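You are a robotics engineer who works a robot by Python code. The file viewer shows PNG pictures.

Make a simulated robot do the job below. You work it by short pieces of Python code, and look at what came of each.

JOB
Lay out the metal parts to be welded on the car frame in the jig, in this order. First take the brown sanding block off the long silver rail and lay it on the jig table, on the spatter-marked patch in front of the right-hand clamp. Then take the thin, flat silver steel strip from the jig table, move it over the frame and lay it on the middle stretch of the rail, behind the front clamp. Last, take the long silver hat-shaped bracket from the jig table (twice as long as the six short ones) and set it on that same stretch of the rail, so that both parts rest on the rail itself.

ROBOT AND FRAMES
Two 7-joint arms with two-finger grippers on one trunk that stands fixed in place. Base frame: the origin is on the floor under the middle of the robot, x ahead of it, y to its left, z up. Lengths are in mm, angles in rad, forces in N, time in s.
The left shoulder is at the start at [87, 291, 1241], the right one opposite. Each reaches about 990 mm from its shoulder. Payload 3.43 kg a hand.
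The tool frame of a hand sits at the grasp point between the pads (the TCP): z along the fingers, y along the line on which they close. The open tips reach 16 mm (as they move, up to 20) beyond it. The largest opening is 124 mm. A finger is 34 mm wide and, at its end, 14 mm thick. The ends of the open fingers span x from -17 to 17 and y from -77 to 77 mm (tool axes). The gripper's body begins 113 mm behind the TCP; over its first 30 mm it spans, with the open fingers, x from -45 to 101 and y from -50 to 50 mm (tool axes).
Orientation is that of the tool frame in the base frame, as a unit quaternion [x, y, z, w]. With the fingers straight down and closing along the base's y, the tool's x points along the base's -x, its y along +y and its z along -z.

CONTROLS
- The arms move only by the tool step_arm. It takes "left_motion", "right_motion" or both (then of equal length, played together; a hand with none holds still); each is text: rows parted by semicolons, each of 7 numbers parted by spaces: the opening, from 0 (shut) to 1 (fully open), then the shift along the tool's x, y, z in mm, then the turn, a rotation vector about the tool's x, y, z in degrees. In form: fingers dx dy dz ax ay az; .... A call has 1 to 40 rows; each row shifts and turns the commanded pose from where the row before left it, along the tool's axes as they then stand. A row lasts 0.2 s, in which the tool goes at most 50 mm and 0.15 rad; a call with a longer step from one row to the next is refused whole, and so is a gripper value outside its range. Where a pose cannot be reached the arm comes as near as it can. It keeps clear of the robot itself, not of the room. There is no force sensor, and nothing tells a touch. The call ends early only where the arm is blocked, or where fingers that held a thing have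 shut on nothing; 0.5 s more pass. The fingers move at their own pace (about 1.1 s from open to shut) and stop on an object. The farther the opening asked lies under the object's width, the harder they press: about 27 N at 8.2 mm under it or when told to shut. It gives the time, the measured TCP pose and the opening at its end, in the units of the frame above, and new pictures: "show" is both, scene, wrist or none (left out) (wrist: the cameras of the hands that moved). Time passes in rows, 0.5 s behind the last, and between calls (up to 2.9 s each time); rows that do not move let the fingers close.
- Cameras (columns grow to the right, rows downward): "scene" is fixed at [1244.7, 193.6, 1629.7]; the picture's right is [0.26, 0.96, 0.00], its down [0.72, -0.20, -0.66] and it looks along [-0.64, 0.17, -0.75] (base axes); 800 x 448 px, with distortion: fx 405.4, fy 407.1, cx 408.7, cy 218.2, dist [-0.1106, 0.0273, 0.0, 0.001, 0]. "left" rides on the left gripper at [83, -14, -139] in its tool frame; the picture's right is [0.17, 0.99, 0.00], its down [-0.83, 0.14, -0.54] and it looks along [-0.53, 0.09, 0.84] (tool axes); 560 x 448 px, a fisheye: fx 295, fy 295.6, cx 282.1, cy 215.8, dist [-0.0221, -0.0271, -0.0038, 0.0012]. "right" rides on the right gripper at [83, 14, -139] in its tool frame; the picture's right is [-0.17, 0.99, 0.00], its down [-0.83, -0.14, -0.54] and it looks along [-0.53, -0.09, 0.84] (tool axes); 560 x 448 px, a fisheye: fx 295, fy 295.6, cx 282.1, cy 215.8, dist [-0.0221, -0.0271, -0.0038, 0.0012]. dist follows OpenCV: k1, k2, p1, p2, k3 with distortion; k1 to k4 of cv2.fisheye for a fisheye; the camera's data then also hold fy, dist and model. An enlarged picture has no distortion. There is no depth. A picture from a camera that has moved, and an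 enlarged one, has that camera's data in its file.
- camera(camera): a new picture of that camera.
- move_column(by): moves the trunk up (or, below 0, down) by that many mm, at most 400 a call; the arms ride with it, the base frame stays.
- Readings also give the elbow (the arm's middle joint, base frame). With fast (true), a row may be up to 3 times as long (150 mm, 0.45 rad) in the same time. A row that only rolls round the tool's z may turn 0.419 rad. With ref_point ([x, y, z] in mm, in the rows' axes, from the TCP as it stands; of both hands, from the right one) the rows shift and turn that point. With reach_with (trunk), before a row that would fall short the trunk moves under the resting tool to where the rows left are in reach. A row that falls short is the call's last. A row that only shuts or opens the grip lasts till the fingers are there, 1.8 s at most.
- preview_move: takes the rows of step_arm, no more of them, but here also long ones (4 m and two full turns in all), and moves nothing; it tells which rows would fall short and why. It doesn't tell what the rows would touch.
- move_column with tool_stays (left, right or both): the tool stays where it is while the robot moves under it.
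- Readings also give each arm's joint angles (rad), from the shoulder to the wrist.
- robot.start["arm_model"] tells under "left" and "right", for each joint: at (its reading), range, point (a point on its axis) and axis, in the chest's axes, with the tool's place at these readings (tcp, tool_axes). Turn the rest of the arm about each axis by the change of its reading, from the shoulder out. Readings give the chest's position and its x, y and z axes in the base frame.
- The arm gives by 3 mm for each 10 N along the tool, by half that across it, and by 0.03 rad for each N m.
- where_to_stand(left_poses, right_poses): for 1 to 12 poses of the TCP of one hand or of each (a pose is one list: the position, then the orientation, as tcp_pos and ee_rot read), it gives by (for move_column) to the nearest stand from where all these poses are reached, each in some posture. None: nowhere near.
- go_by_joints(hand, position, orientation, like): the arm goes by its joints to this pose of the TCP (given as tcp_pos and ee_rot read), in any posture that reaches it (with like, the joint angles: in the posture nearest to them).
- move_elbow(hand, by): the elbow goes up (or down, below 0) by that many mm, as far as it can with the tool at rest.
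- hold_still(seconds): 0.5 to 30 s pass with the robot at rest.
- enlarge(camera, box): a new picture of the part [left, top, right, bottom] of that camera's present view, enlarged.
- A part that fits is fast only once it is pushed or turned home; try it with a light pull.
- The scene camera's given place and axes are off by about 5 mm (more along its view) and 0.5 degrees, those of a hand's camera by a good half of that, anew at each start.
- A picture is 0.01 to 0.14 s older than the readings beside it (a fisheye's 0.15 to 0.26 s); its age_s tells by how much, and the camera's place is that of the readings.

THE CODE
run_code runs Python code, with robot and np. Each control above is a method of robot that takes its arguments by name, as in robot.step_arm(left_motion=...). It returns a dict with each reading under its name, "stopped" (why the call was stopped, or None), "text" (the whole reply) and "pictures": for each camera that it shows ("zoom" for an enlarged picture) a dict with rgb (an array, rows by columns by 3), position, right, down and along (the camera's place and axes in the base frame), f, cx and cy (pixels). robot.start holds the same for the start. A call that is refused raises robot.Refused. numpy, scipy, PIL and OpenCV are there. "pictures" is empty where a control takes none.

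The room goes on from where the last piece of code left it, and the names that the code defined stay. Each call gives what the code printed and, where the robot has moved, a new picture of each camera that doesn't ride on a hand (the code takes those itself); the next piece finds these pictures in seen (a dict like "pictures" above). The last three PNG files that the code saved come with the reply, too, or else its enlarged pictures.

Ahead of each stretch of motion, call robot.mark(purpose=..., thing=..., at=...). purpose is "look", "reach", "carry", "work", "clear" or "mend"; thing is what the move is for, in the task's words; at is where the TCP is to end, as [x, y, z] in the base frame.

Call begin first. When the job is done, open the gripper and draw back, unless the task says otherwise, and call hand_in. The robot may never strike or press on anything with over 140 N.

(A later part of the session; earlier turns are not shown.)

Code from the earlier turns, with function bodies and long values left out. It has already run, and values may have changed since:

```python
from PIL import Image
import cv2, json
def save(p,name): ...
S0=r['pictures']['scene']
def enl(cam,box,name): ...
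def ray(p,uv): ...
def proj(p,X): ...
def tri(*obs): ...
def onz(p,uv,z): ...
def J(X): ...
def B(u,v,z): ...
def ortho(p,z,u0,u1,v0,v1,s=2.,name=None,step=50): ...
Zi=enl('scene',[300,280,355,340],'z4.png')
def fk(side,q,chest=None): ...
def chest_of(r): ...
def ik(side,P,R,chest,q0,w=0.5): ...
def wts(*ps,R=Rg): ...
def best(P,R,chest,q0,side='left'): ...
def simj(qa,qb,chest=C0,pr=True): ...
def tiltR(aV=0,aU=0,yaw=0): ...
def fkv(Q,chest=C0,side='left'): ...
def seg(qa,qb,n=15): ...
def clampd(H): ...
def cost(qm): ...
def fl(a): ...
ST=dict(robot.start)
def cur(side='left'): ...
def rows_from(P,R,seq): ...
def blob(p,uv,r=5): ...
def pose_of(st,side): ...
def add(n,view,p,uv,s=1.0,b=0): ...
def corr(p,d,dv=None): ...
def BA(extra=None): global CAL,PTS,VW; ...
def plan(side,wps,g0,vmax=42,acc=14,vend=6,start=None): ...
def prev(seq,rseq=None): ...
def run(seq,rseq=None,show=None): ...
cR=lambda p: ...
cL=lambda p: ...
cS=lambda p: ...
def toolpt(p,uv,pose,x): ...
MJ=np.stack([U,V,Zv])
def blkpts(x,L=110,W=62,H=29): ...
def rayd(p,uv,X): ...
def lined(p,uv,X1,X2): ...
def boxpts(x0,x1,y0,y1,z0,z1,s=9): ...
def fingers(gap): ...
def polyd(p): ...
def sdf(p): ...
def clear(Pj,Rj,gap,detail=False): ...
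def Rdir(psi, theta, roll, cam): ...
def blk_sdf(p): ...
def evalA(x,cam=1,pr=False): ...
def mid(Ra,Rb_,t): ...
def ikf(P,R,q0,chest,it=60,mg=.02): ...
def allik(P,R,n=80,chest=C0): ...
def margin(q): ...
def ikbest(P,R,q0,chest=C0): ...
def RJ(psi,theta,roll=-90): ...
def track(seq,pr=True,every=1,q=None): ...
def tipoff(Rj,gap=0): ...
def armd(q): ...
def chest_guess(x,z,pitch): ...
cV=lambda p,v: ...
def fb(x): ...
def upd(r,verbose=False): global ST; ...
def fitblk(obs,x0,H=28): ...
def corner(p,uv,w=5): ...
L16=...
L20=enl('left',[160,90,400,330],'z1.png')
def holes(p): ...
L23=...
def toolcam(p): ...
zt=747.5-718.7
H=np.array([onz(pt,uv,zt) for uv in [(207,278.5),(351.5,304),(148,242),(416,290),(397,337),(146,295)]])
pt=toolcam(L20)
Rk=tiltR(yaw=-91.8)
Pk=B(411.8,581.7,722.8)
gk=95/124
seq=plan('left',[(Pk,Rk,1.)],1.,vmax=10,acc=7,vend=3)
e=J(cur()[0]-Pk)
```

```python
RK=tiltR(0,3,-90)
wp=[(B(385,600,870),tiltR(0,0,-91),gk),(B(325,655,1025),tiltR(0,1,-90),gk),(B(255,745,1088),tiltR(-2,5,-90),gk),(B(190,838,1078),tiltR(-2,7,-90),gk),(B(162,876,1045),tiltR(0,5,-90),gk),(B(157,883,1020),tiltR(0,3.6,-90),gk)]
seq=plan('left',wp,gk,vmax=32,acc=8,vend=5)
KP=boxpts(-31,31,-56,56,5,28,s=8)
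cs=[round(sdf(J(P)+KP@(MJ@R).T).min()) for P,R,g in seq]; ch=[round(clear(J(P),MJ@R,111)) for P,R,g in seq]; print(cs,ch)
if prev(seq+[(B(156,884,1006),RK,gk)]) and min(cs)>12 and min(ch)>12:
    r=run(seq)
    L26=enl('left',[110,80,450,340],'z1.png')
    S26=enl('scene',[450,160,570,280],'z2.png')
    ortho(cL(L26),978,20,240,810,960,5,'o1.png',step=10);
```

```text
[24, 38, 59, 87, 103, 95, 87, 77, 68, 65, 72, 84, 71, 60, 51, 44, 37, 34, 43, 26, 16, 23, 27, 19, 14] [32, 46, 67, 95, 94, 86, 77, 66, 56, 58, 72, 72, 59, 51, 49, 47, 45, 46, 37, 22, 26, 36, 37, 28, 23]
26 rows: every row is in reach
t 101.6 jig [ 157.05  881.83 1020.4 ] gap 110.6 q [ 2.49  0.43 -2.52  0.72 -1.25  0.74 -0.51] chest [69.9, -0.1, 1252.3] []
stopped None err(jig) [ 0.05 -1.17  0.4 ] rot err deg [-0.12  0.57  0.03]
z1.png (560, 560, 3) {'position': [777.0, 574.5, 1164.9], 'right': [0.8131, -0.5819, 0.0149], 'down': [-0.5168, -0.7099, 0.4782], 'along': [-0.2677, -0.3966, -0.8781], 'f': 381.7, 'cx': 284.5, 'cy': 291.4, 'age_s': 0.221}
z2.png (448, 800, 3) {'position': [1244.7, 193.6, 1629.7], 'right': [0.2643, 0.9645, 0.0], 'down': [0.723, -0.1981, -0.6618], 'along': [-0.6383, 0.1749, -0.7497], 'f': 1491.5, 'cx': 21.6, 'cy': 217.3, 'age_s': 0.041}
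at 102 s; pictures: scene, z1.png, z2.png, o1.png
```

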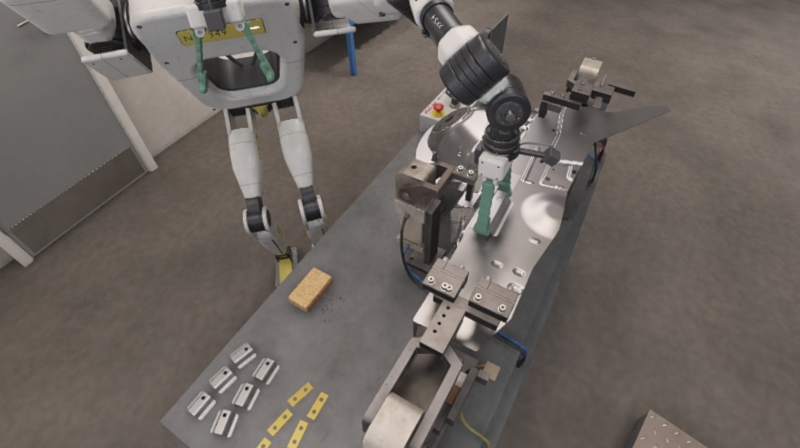

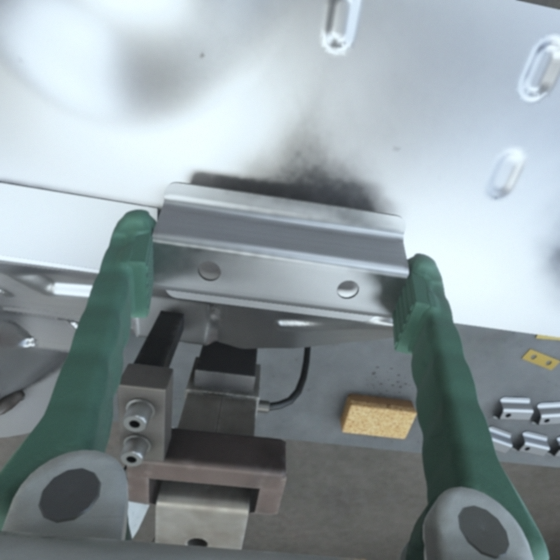

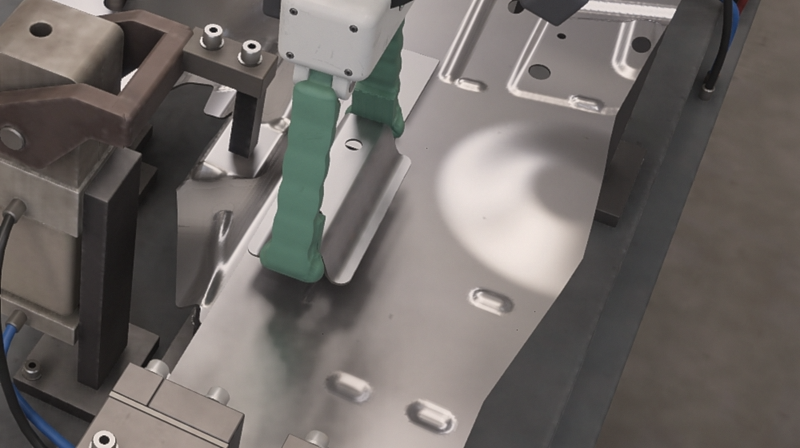

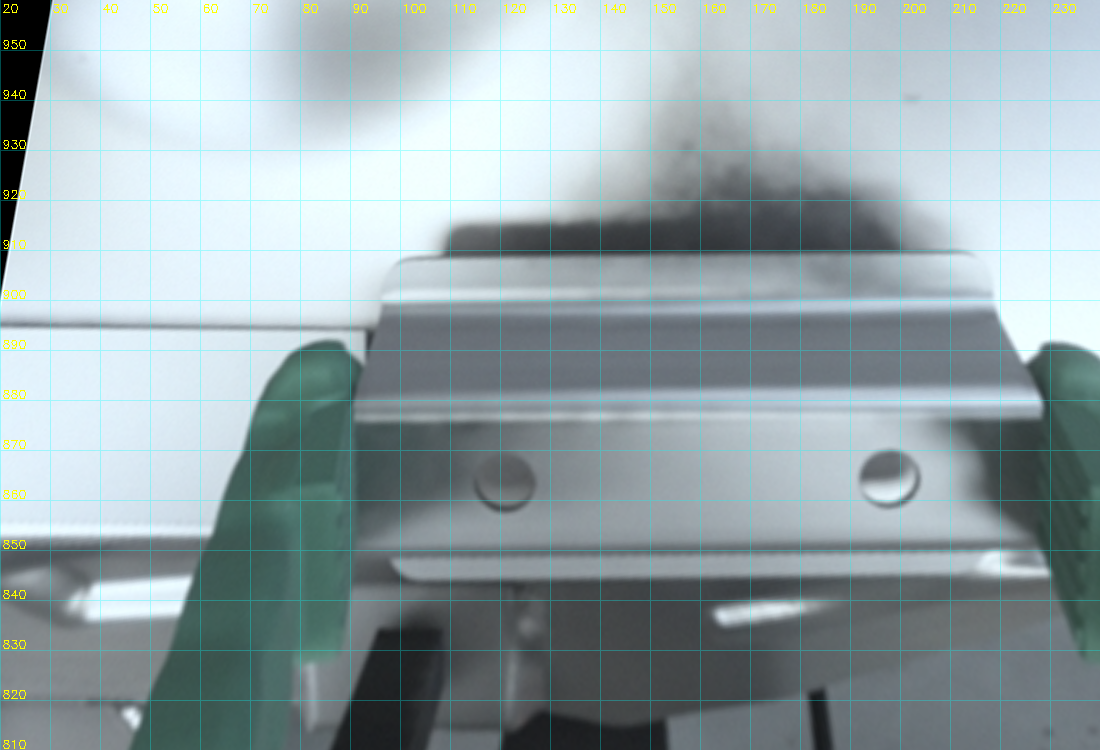

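```python
S27=enl('scene',[275,255,375,350],'z1.png')
R27=enl('right',[270,110,380,220],'z2.png')
ortho(cS(S27),697.5,280,500,440,660,4.5,'o1.png',step=20);
```

```text
z1.png (448, 800, 3) {'position': [1244.7, 193.6, 1629.7], 'right': [0.2643, 0.9645, 0.0], 'down': [0.723, -0.1981, -0.6618], 'along': [-0.6383, 0.1749, -0.7497], 'f': 1857.7, 'cx': 791.4, 'cy': -168.5, 'age_s': 0.041}
z2.png (560, 560, 3) {'position': [315.1, 59.2, 1346.6], 'right': [0.1658, 0.986, 0.0174], 'down': [0.7676, -0.1401, 0.6255], 'along': [0.6192, -0.0904, -0.7801], 'f': 1374.4, 'cx': 59.1, 'cy': 539.3, 'age_s': 0.184}
at 102 s; pictures: z1.png, z2.png, o1.png
```

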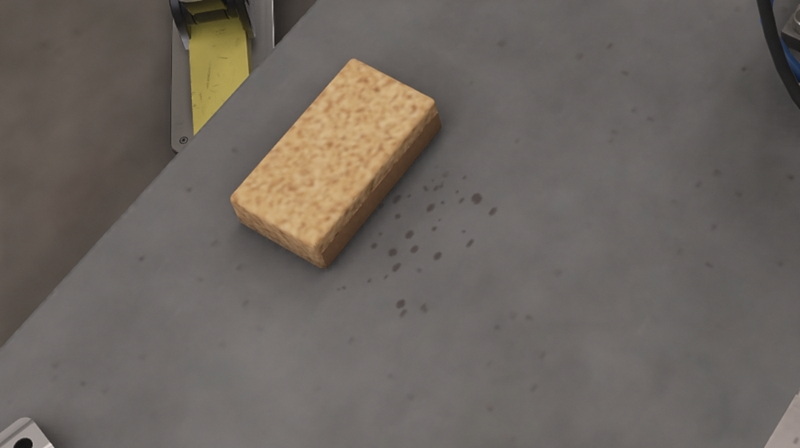

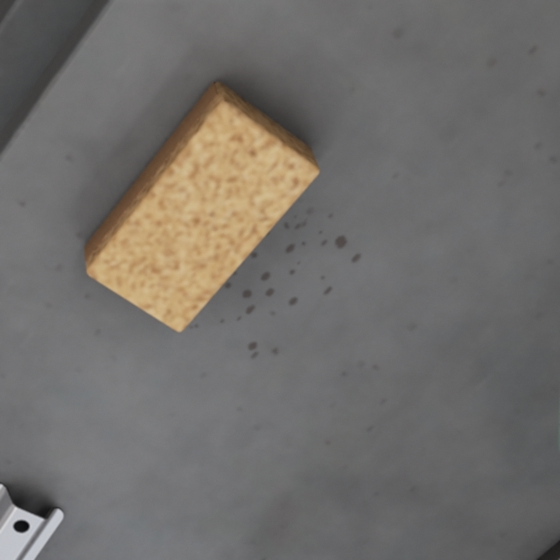

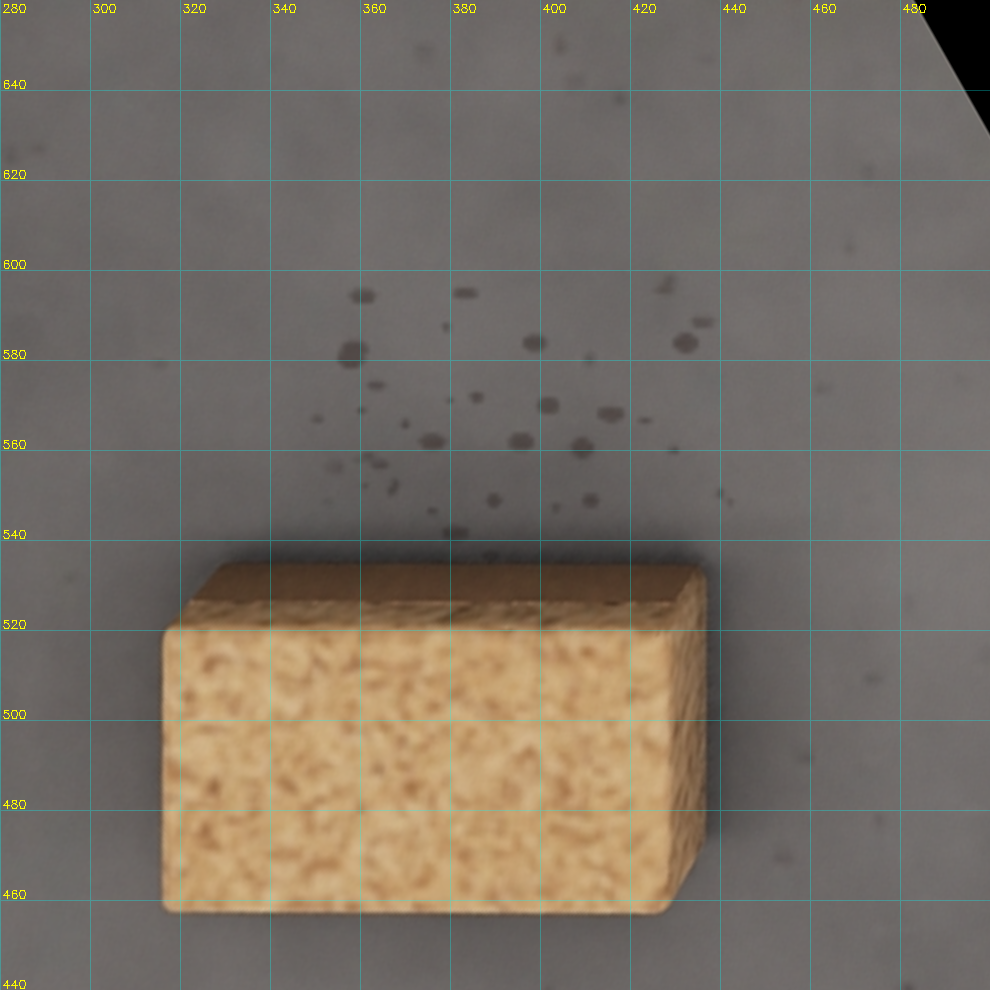

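```python
a=ortho(cS(Zi),697.5,300,470,460,620,5,None,step=0); b=ortho(cS(S27),697.5,300,470,460,620,5,None,step=0)
im=a.copy(); im[:int((620-538)*5)]=b[:int((620-538)*5)]
ps=cS(S27); Cb=np.array([J(onz(ps,uv,725.5)) for uv in [(354,56),(438,100),(317,252),(228,198)]]); print(Cb,Cb.mean(0),[J(onz(ps,uv,698)) for uv in [(442,126),(324,269)]])
pts=np.array([[(u-300)*5,(620-v)*5] for u,v,_ in Cb],np.int32); cv2.polylines(im,[pts],True,(255,255,0),1); cv2.circle(im,tuple(int(x) for x in pts.mean(0)),4,(255,0,0),-1); Image.fromarray(im).save('o1.png')
Pe=B(154.5,887,1005.3); RK=tiltR(0,3,-90)
seq=plan('left',[(B(154.8,886.5,1012),RK,gk),(Pe,RK,gk)],gk,vmax=7,acc=5,vend=1.5)
if prev(seq):
    r=run(seq)
    L27=enl('left',[110,80,450,340],'z1.png')
    S28=enl('scene',[450,180,550,270],'z2.png')
```

```text
[[327.67 474.9  725.5 ]
 [328.13 536.73 725.5 ]
 [439.44 538.47 725.5 ]
 [437.55 473.81 725.5 ]] [383.2  505.98 725.5 ] [array([329.07, 535.24, 698.  ]), array([436.62, 534.16, 698.  ])]
4 rows: every row is in reach
t 102.7 jig [ 153.44  886.57 1005.8 ] gap 110.6 q [ 2.45  0.42 -2.54  0.67 -1.23  0.78 -0.53] chest [69.8, -0.0, 1252.3] []
stopped None err(jig) [-1.06 -0.43  0.5 ] rot err deg [-0.02  0.34 -0.07]
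z1.png (560, 560, 3) {'position': [779.1, 581.0, 1149.7], 'right': [0.8138, -0.5812, 0.0094], 'down': [-0.5106, -0.707, 0.4894], 'along': [-0.2777, -0.4031, -0.872], 'f': 381.7, 'cx': 284.5, 'cy': 291.4, 'age_s': 0.218}
z2.png (448, 800, 3) {'position': [1244.7, 193.6, 1629.7], 'right': [0.2643, 0.9645, 0.0], 'down': [0.723, -0.1981, -0.6618], 'along': [-0.6383, 0.1749, -0.7497], 'f': 1996.4, 'cx': -54.7, 'cy': 190.0, 'age_s': 0.038}
at 103 s; pictures: scene, o1.png, z1.png, z2.png
```

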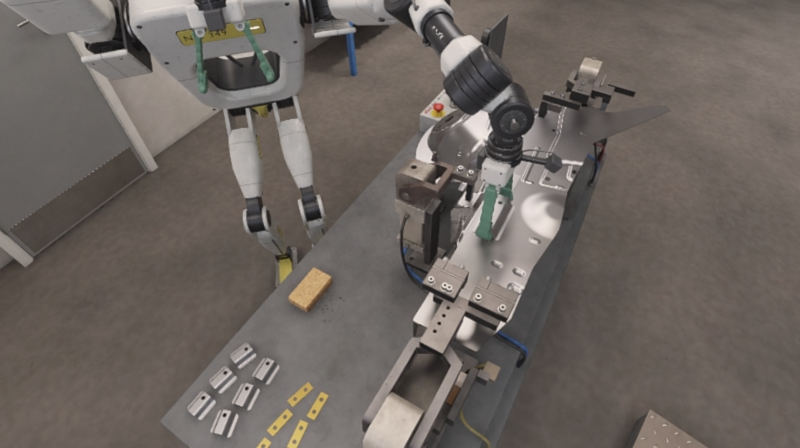

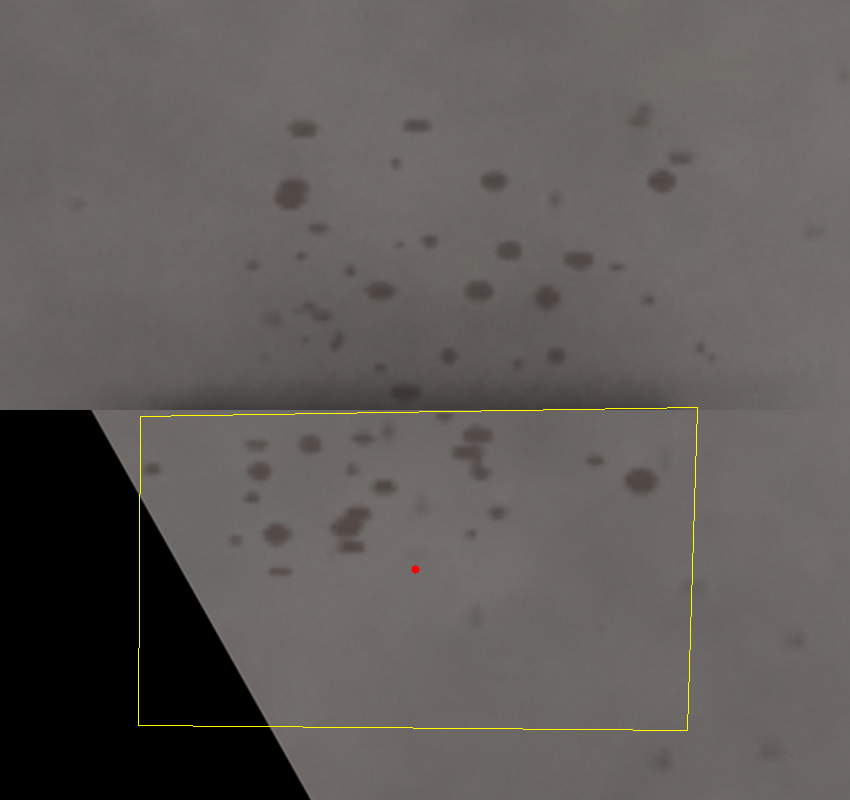

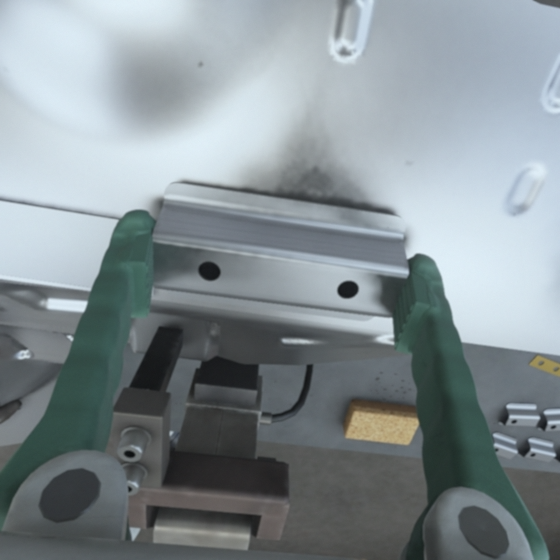

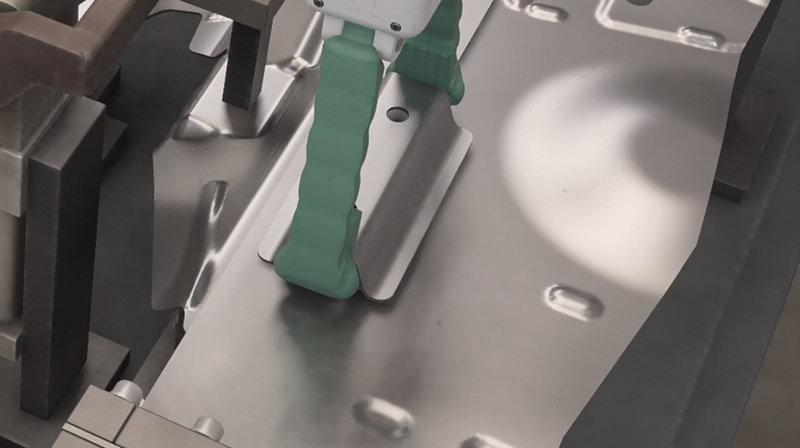

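```python
Pe2=B(154.7,887,1004.6)
robot.mark(purpose='clear',thing='long silver hat-shaped bracket',at=fl(B(200,720,1115)))
r=run([(Pe2,RK,gk),(Pe2,RK,109/124),(Pe2,RK,115/124),(Pe2,RK,1.)])
seq=plan('left',[(B(155,885,1030),tiltR(0,4.5,-90),1.),(B(160,868,1070),tiltR(0,7,-90),1.),(B(180,800,1105),tiltR(0,6,-90),1.),(B(200,720,1115),tiltR(0,3,-90),1.)],1.,vmax=36,acc=9,vend=8)
print([round(clear(J(P),MJ@R,124)) for P,R,g in seq])
if prev(seq):
    r=run(seq)
    S29=enl('scene',[455,165,555,265],'z1.png')
    L29=enl('left',[170,0,400,130],'z2.png')
    ortho(cS(S29),978.5,-60,260,810,1000,4,'o1.png',step=20);
```

```text
t 104.1 jig [ 153.3   886.29 1005.7 ] gap 123.4 q [ 2.44  0.41 -2.55  0.66 -1.23  0.8  -0.53] chest [69.6, -0.2, 1252.3] []
stopped None err(jig) [-1.4  -0.71  1.1 ] rot err deg [-0.25 -0.    0.07]
[14, 28, 43, 33, 36, 47, 53, 58, 62, 64, 66]
11 rows: every row is in reach
t 106.7 jig [ 198.56  717.57 1115.6 ] gap 123.4 q [ 2.8   0.52 -2.27  1.39 -1.38  0.58 -0.06] chest [69.6, -0.0, 1252.7] []
stopped None err(jig) [-1.44 -2.43  0.6 ] rot err deg [-0.08  0.19 -0.07]
z1.png (448, 800, 3) {'position': [1244.7, 193.6, 1629.7], 'right': [0.2643, 0.9645, 0.0], 'down': [0.723, -0.1981, -0.6618], 'along': [-0.6383, 0.1749, -0.7497], 'f': 1796.2, 'cx': -31.9, 'cy': 238.1, 'age_s': 0.028}
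z2.png (560, 560, 3) {'position': [692.3, 431.9, 1258.8], 'right': [0.8151, -0.5793, 0.0101], 'down': [-0.5081, -0.7063, 0.4931], 'along': [-0.2785, -0.407, -0.87], 'f': 517.1, 'cx': 271.2, 'cy': 620.7, 'age_s': 0.241}
at 107 s; pictures: scene, z1.png, z2.png, o1.png
```

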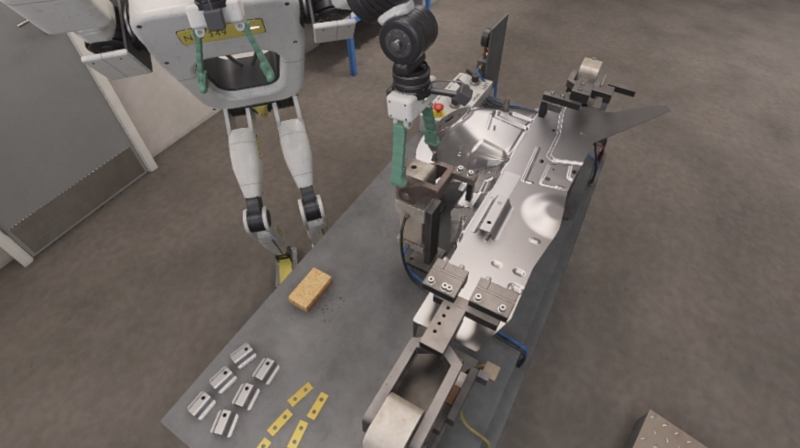

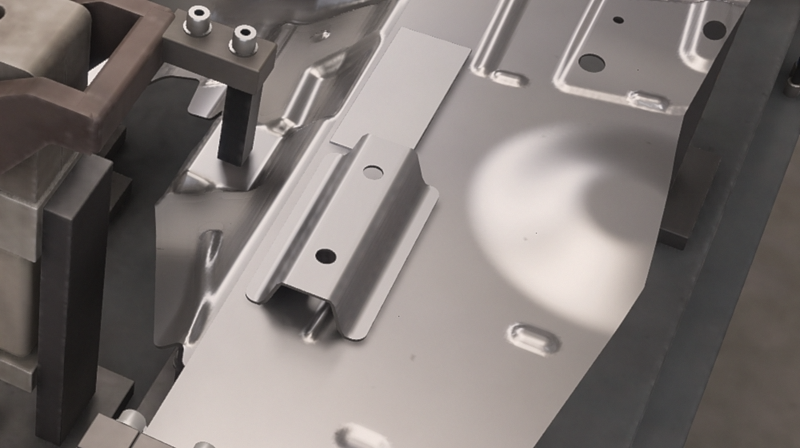

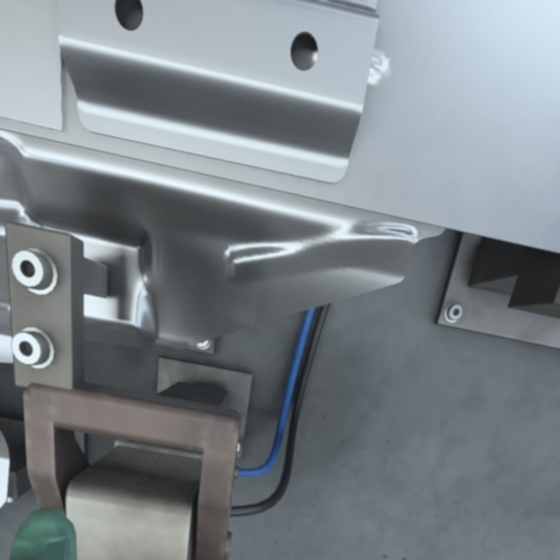

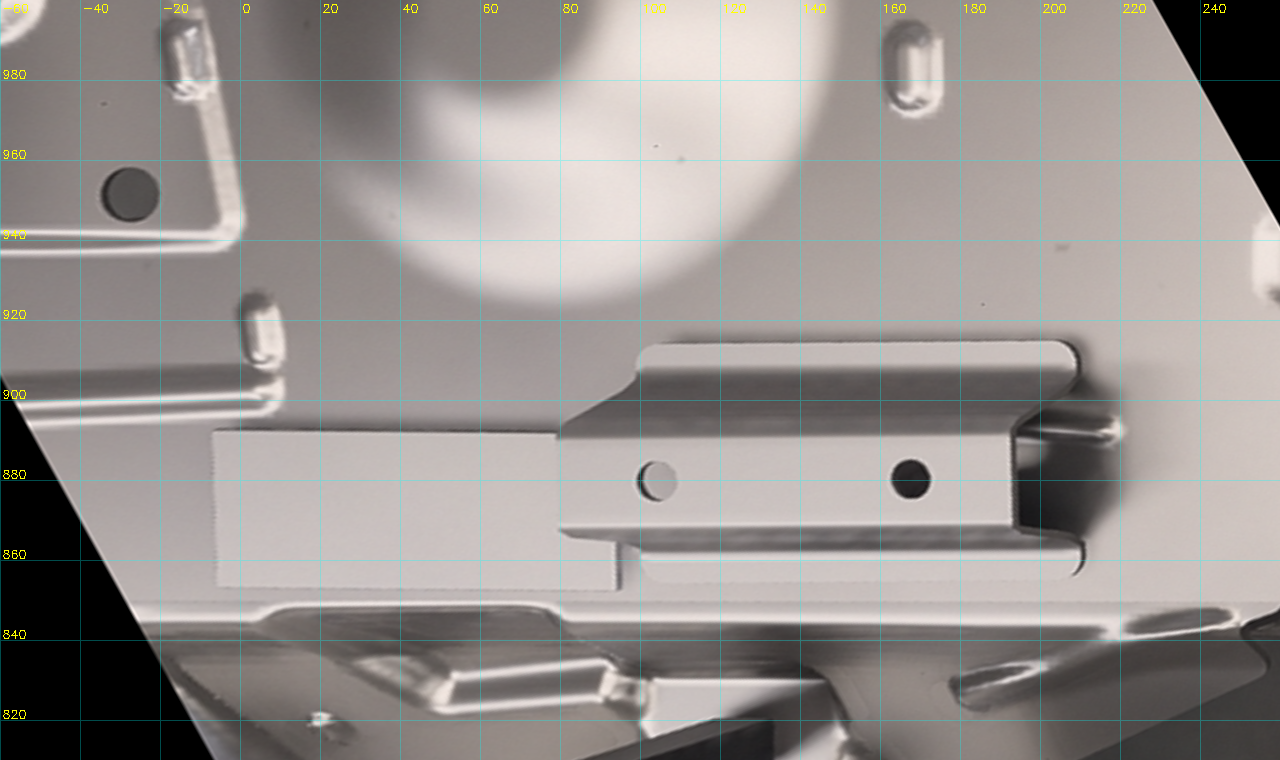

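```python
Sf=robot.camera(camera='scene')['pictures']['scene']
d=np.abs(cv2.GaussianBlur(Sf['rgb'],(0,0),1).astype(int)-cv2.GaussianBlur(S0['rgb'],(0,0),1).astype(int)).max(2)
Image.fromarray(np.clip(d*4,0,255).astype(np.uint8)).resize((1600,896)).save('o1.png')
enl('scene',[410,55,510,135],'z1.png');
```

```text
z1.png (448, 800, 3) {'position': [1244.7, 193.6, 1629.7], 'right': [0.2643, 0.9645, 0.0], 'down': [0.723, -0.1981, -0.6618], 'along': [-0.6383, 0.1749, -0.7497], 'f': 2181.5, 'cx': 117.6, 'cy': 895.9, 'age_s': 0.028}
at 107 s; pictures: o1.png, z1.png
```

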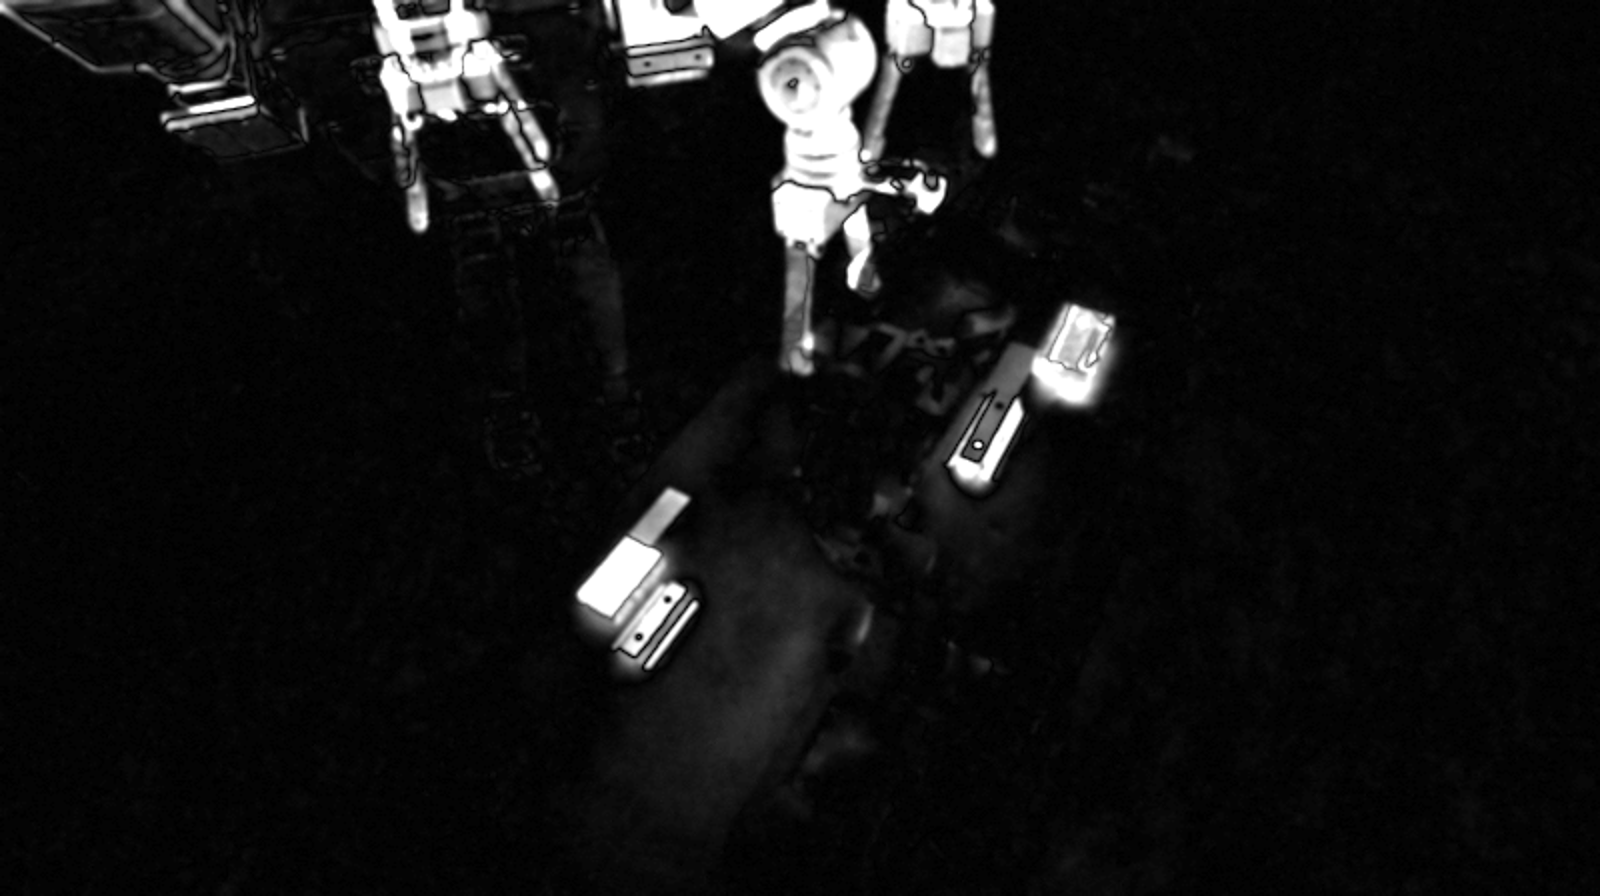

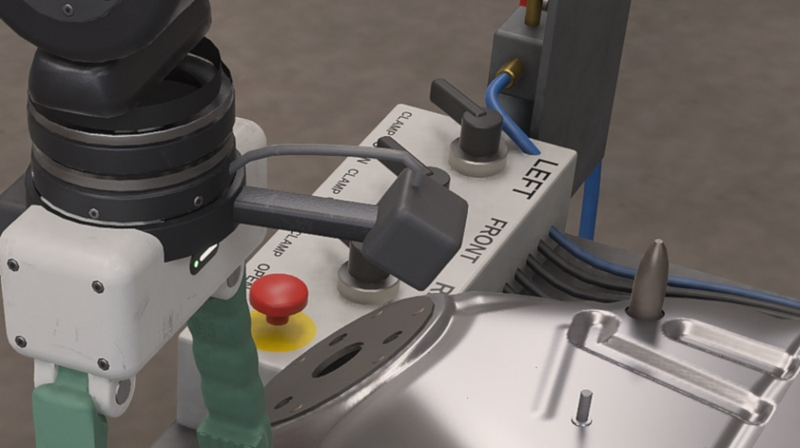

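```python
Rn=tiltR(yaw=-90); gn=50/124
seqa=plan('left',[(B(275,630,1065),Rn,.8),(B(355,510,900),Rn,.55),(B(382,452,775),Rn,gn),(B(383,449,727),Rn,gn)],1.,vmax=44,acc=12,vend=7)
seqb=plan('left',[(B(383.5,503,726.5),Rn,gn)],gn,vmax=11,acc=6,vend=4,start=seqa[-1][:2])
seqc=plan('left',[(B(383,493,745),Rn,gn),(B(378,488,790),Rn,.6),(B(365,490,860),Rn,1.)],gn,vmax=32,acc=9,vend=8,start=seqb[-1][:2])
cl=[round(clear(J(P),MJ@R,g*124)) for P,R,g in seqa]; print(cl)
if prev(seqa+seqb+seqc) and min(cl[:-3])>20:
    robot.mark(purpose='mend',thing='brown sanding block',at=fl(B(383,501,726)))
    r=run(seqa+seqb)
    if not r['stopped']:
        robot.mark(purpose='clear',thing='brown sanding block',at=fl(B(365,490,860)))
        r=run(seqc)
    L30=enl('left',[170,30,400,240],'z1.png')
    ortho(cL(L30),725.5,280,500,440,660,4,'o1.png',step=20)
    enl('scene',[455,165,555,265],'z2.png');
```

```text
[67, 64, 54, 44, 49, 76, 86, 95, 117, 138, 130, 115, 81, 51, 29, 15, 9]
32 rows: every row is in reach
t 112.0 jig [383.04 504.38 728.4 ] gap 50.6 q [ 2.05 -0.   -2.2   1.1  -0.97  0.21  0.4 ] chest [69.7, -0.3, 1252.3] []
stopped None err(jig) [-0.46  1.38  1.9 ] rot err deg [0.17 0.19 0.08]
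t 114.0 jig [364.23 491.09 861.4 ] gap 124.1 q [ 2.3   0.12 -2.09  1.45 -1.09  0.24  0.55] chest [69.4, -0.0, 1250.7] []
stopped None err(jig) [-0.77  1.09  1.4 ] rot err deg [-0.3   0.12 -0.03]
z1.png (560, 560, 3) {'position': [654.5, 158.4, 1000.8], 'right': [0.8148, -0.5797, 0.0051], 'down': [-0.4909, -0.6853, 0.538], 'along': [-0.3083, -0.4409, -0.8429], 'f': 563.2, 'cx': 271.5, 'cy': 482.1, 'age_s': 0.239}
z2.png (448, 800, 3) {'position': [1244.7, 193.6, 1629.7], 'right': [0.2643, 0.9645, 0.0], 'down': [0.723, -0.1981, -0.6618], 'along': [-0.6383, 0.1749, -0.7497], 'f': 1796.2, 'cx': -31.9, 'cy': 238.1, 'age_s': 0.026}
at 114 s; pictures: scene, z1.png, o1.png, z2.png
```

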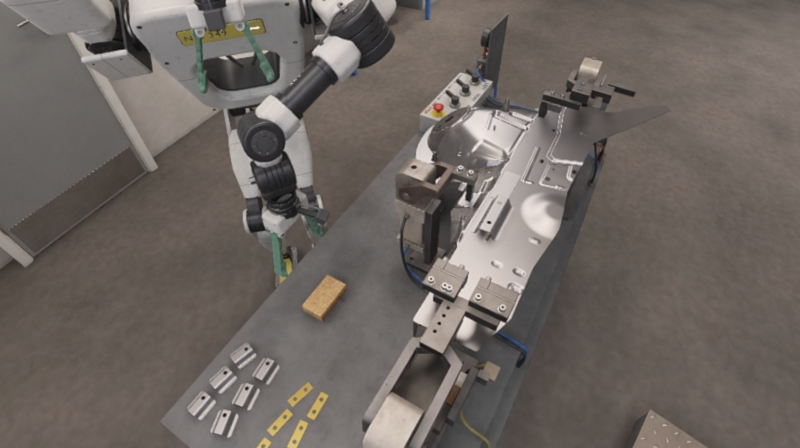

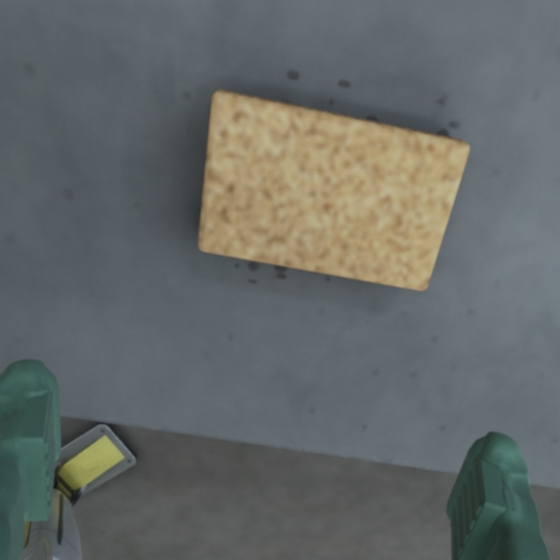

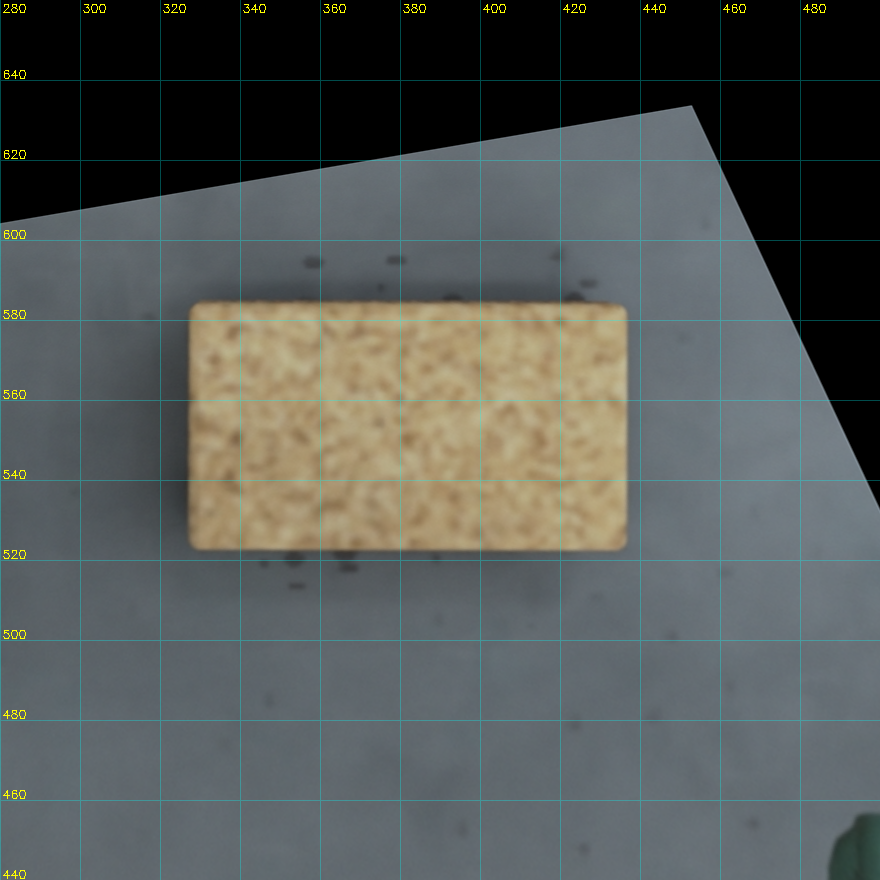

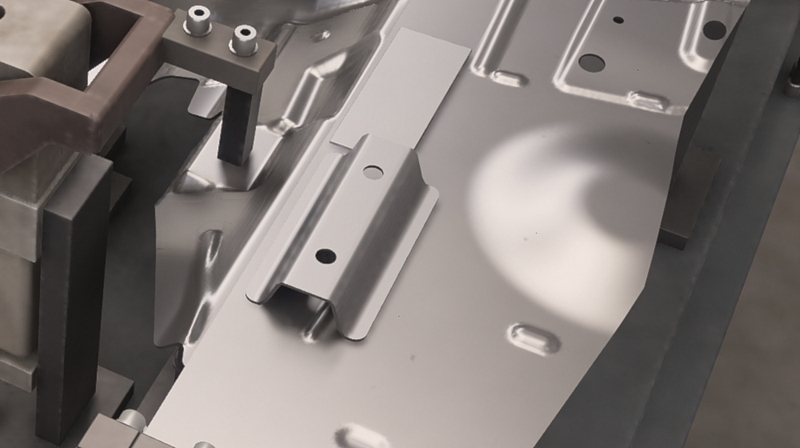

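Request:
hand_in()

```text
Handed in.
```

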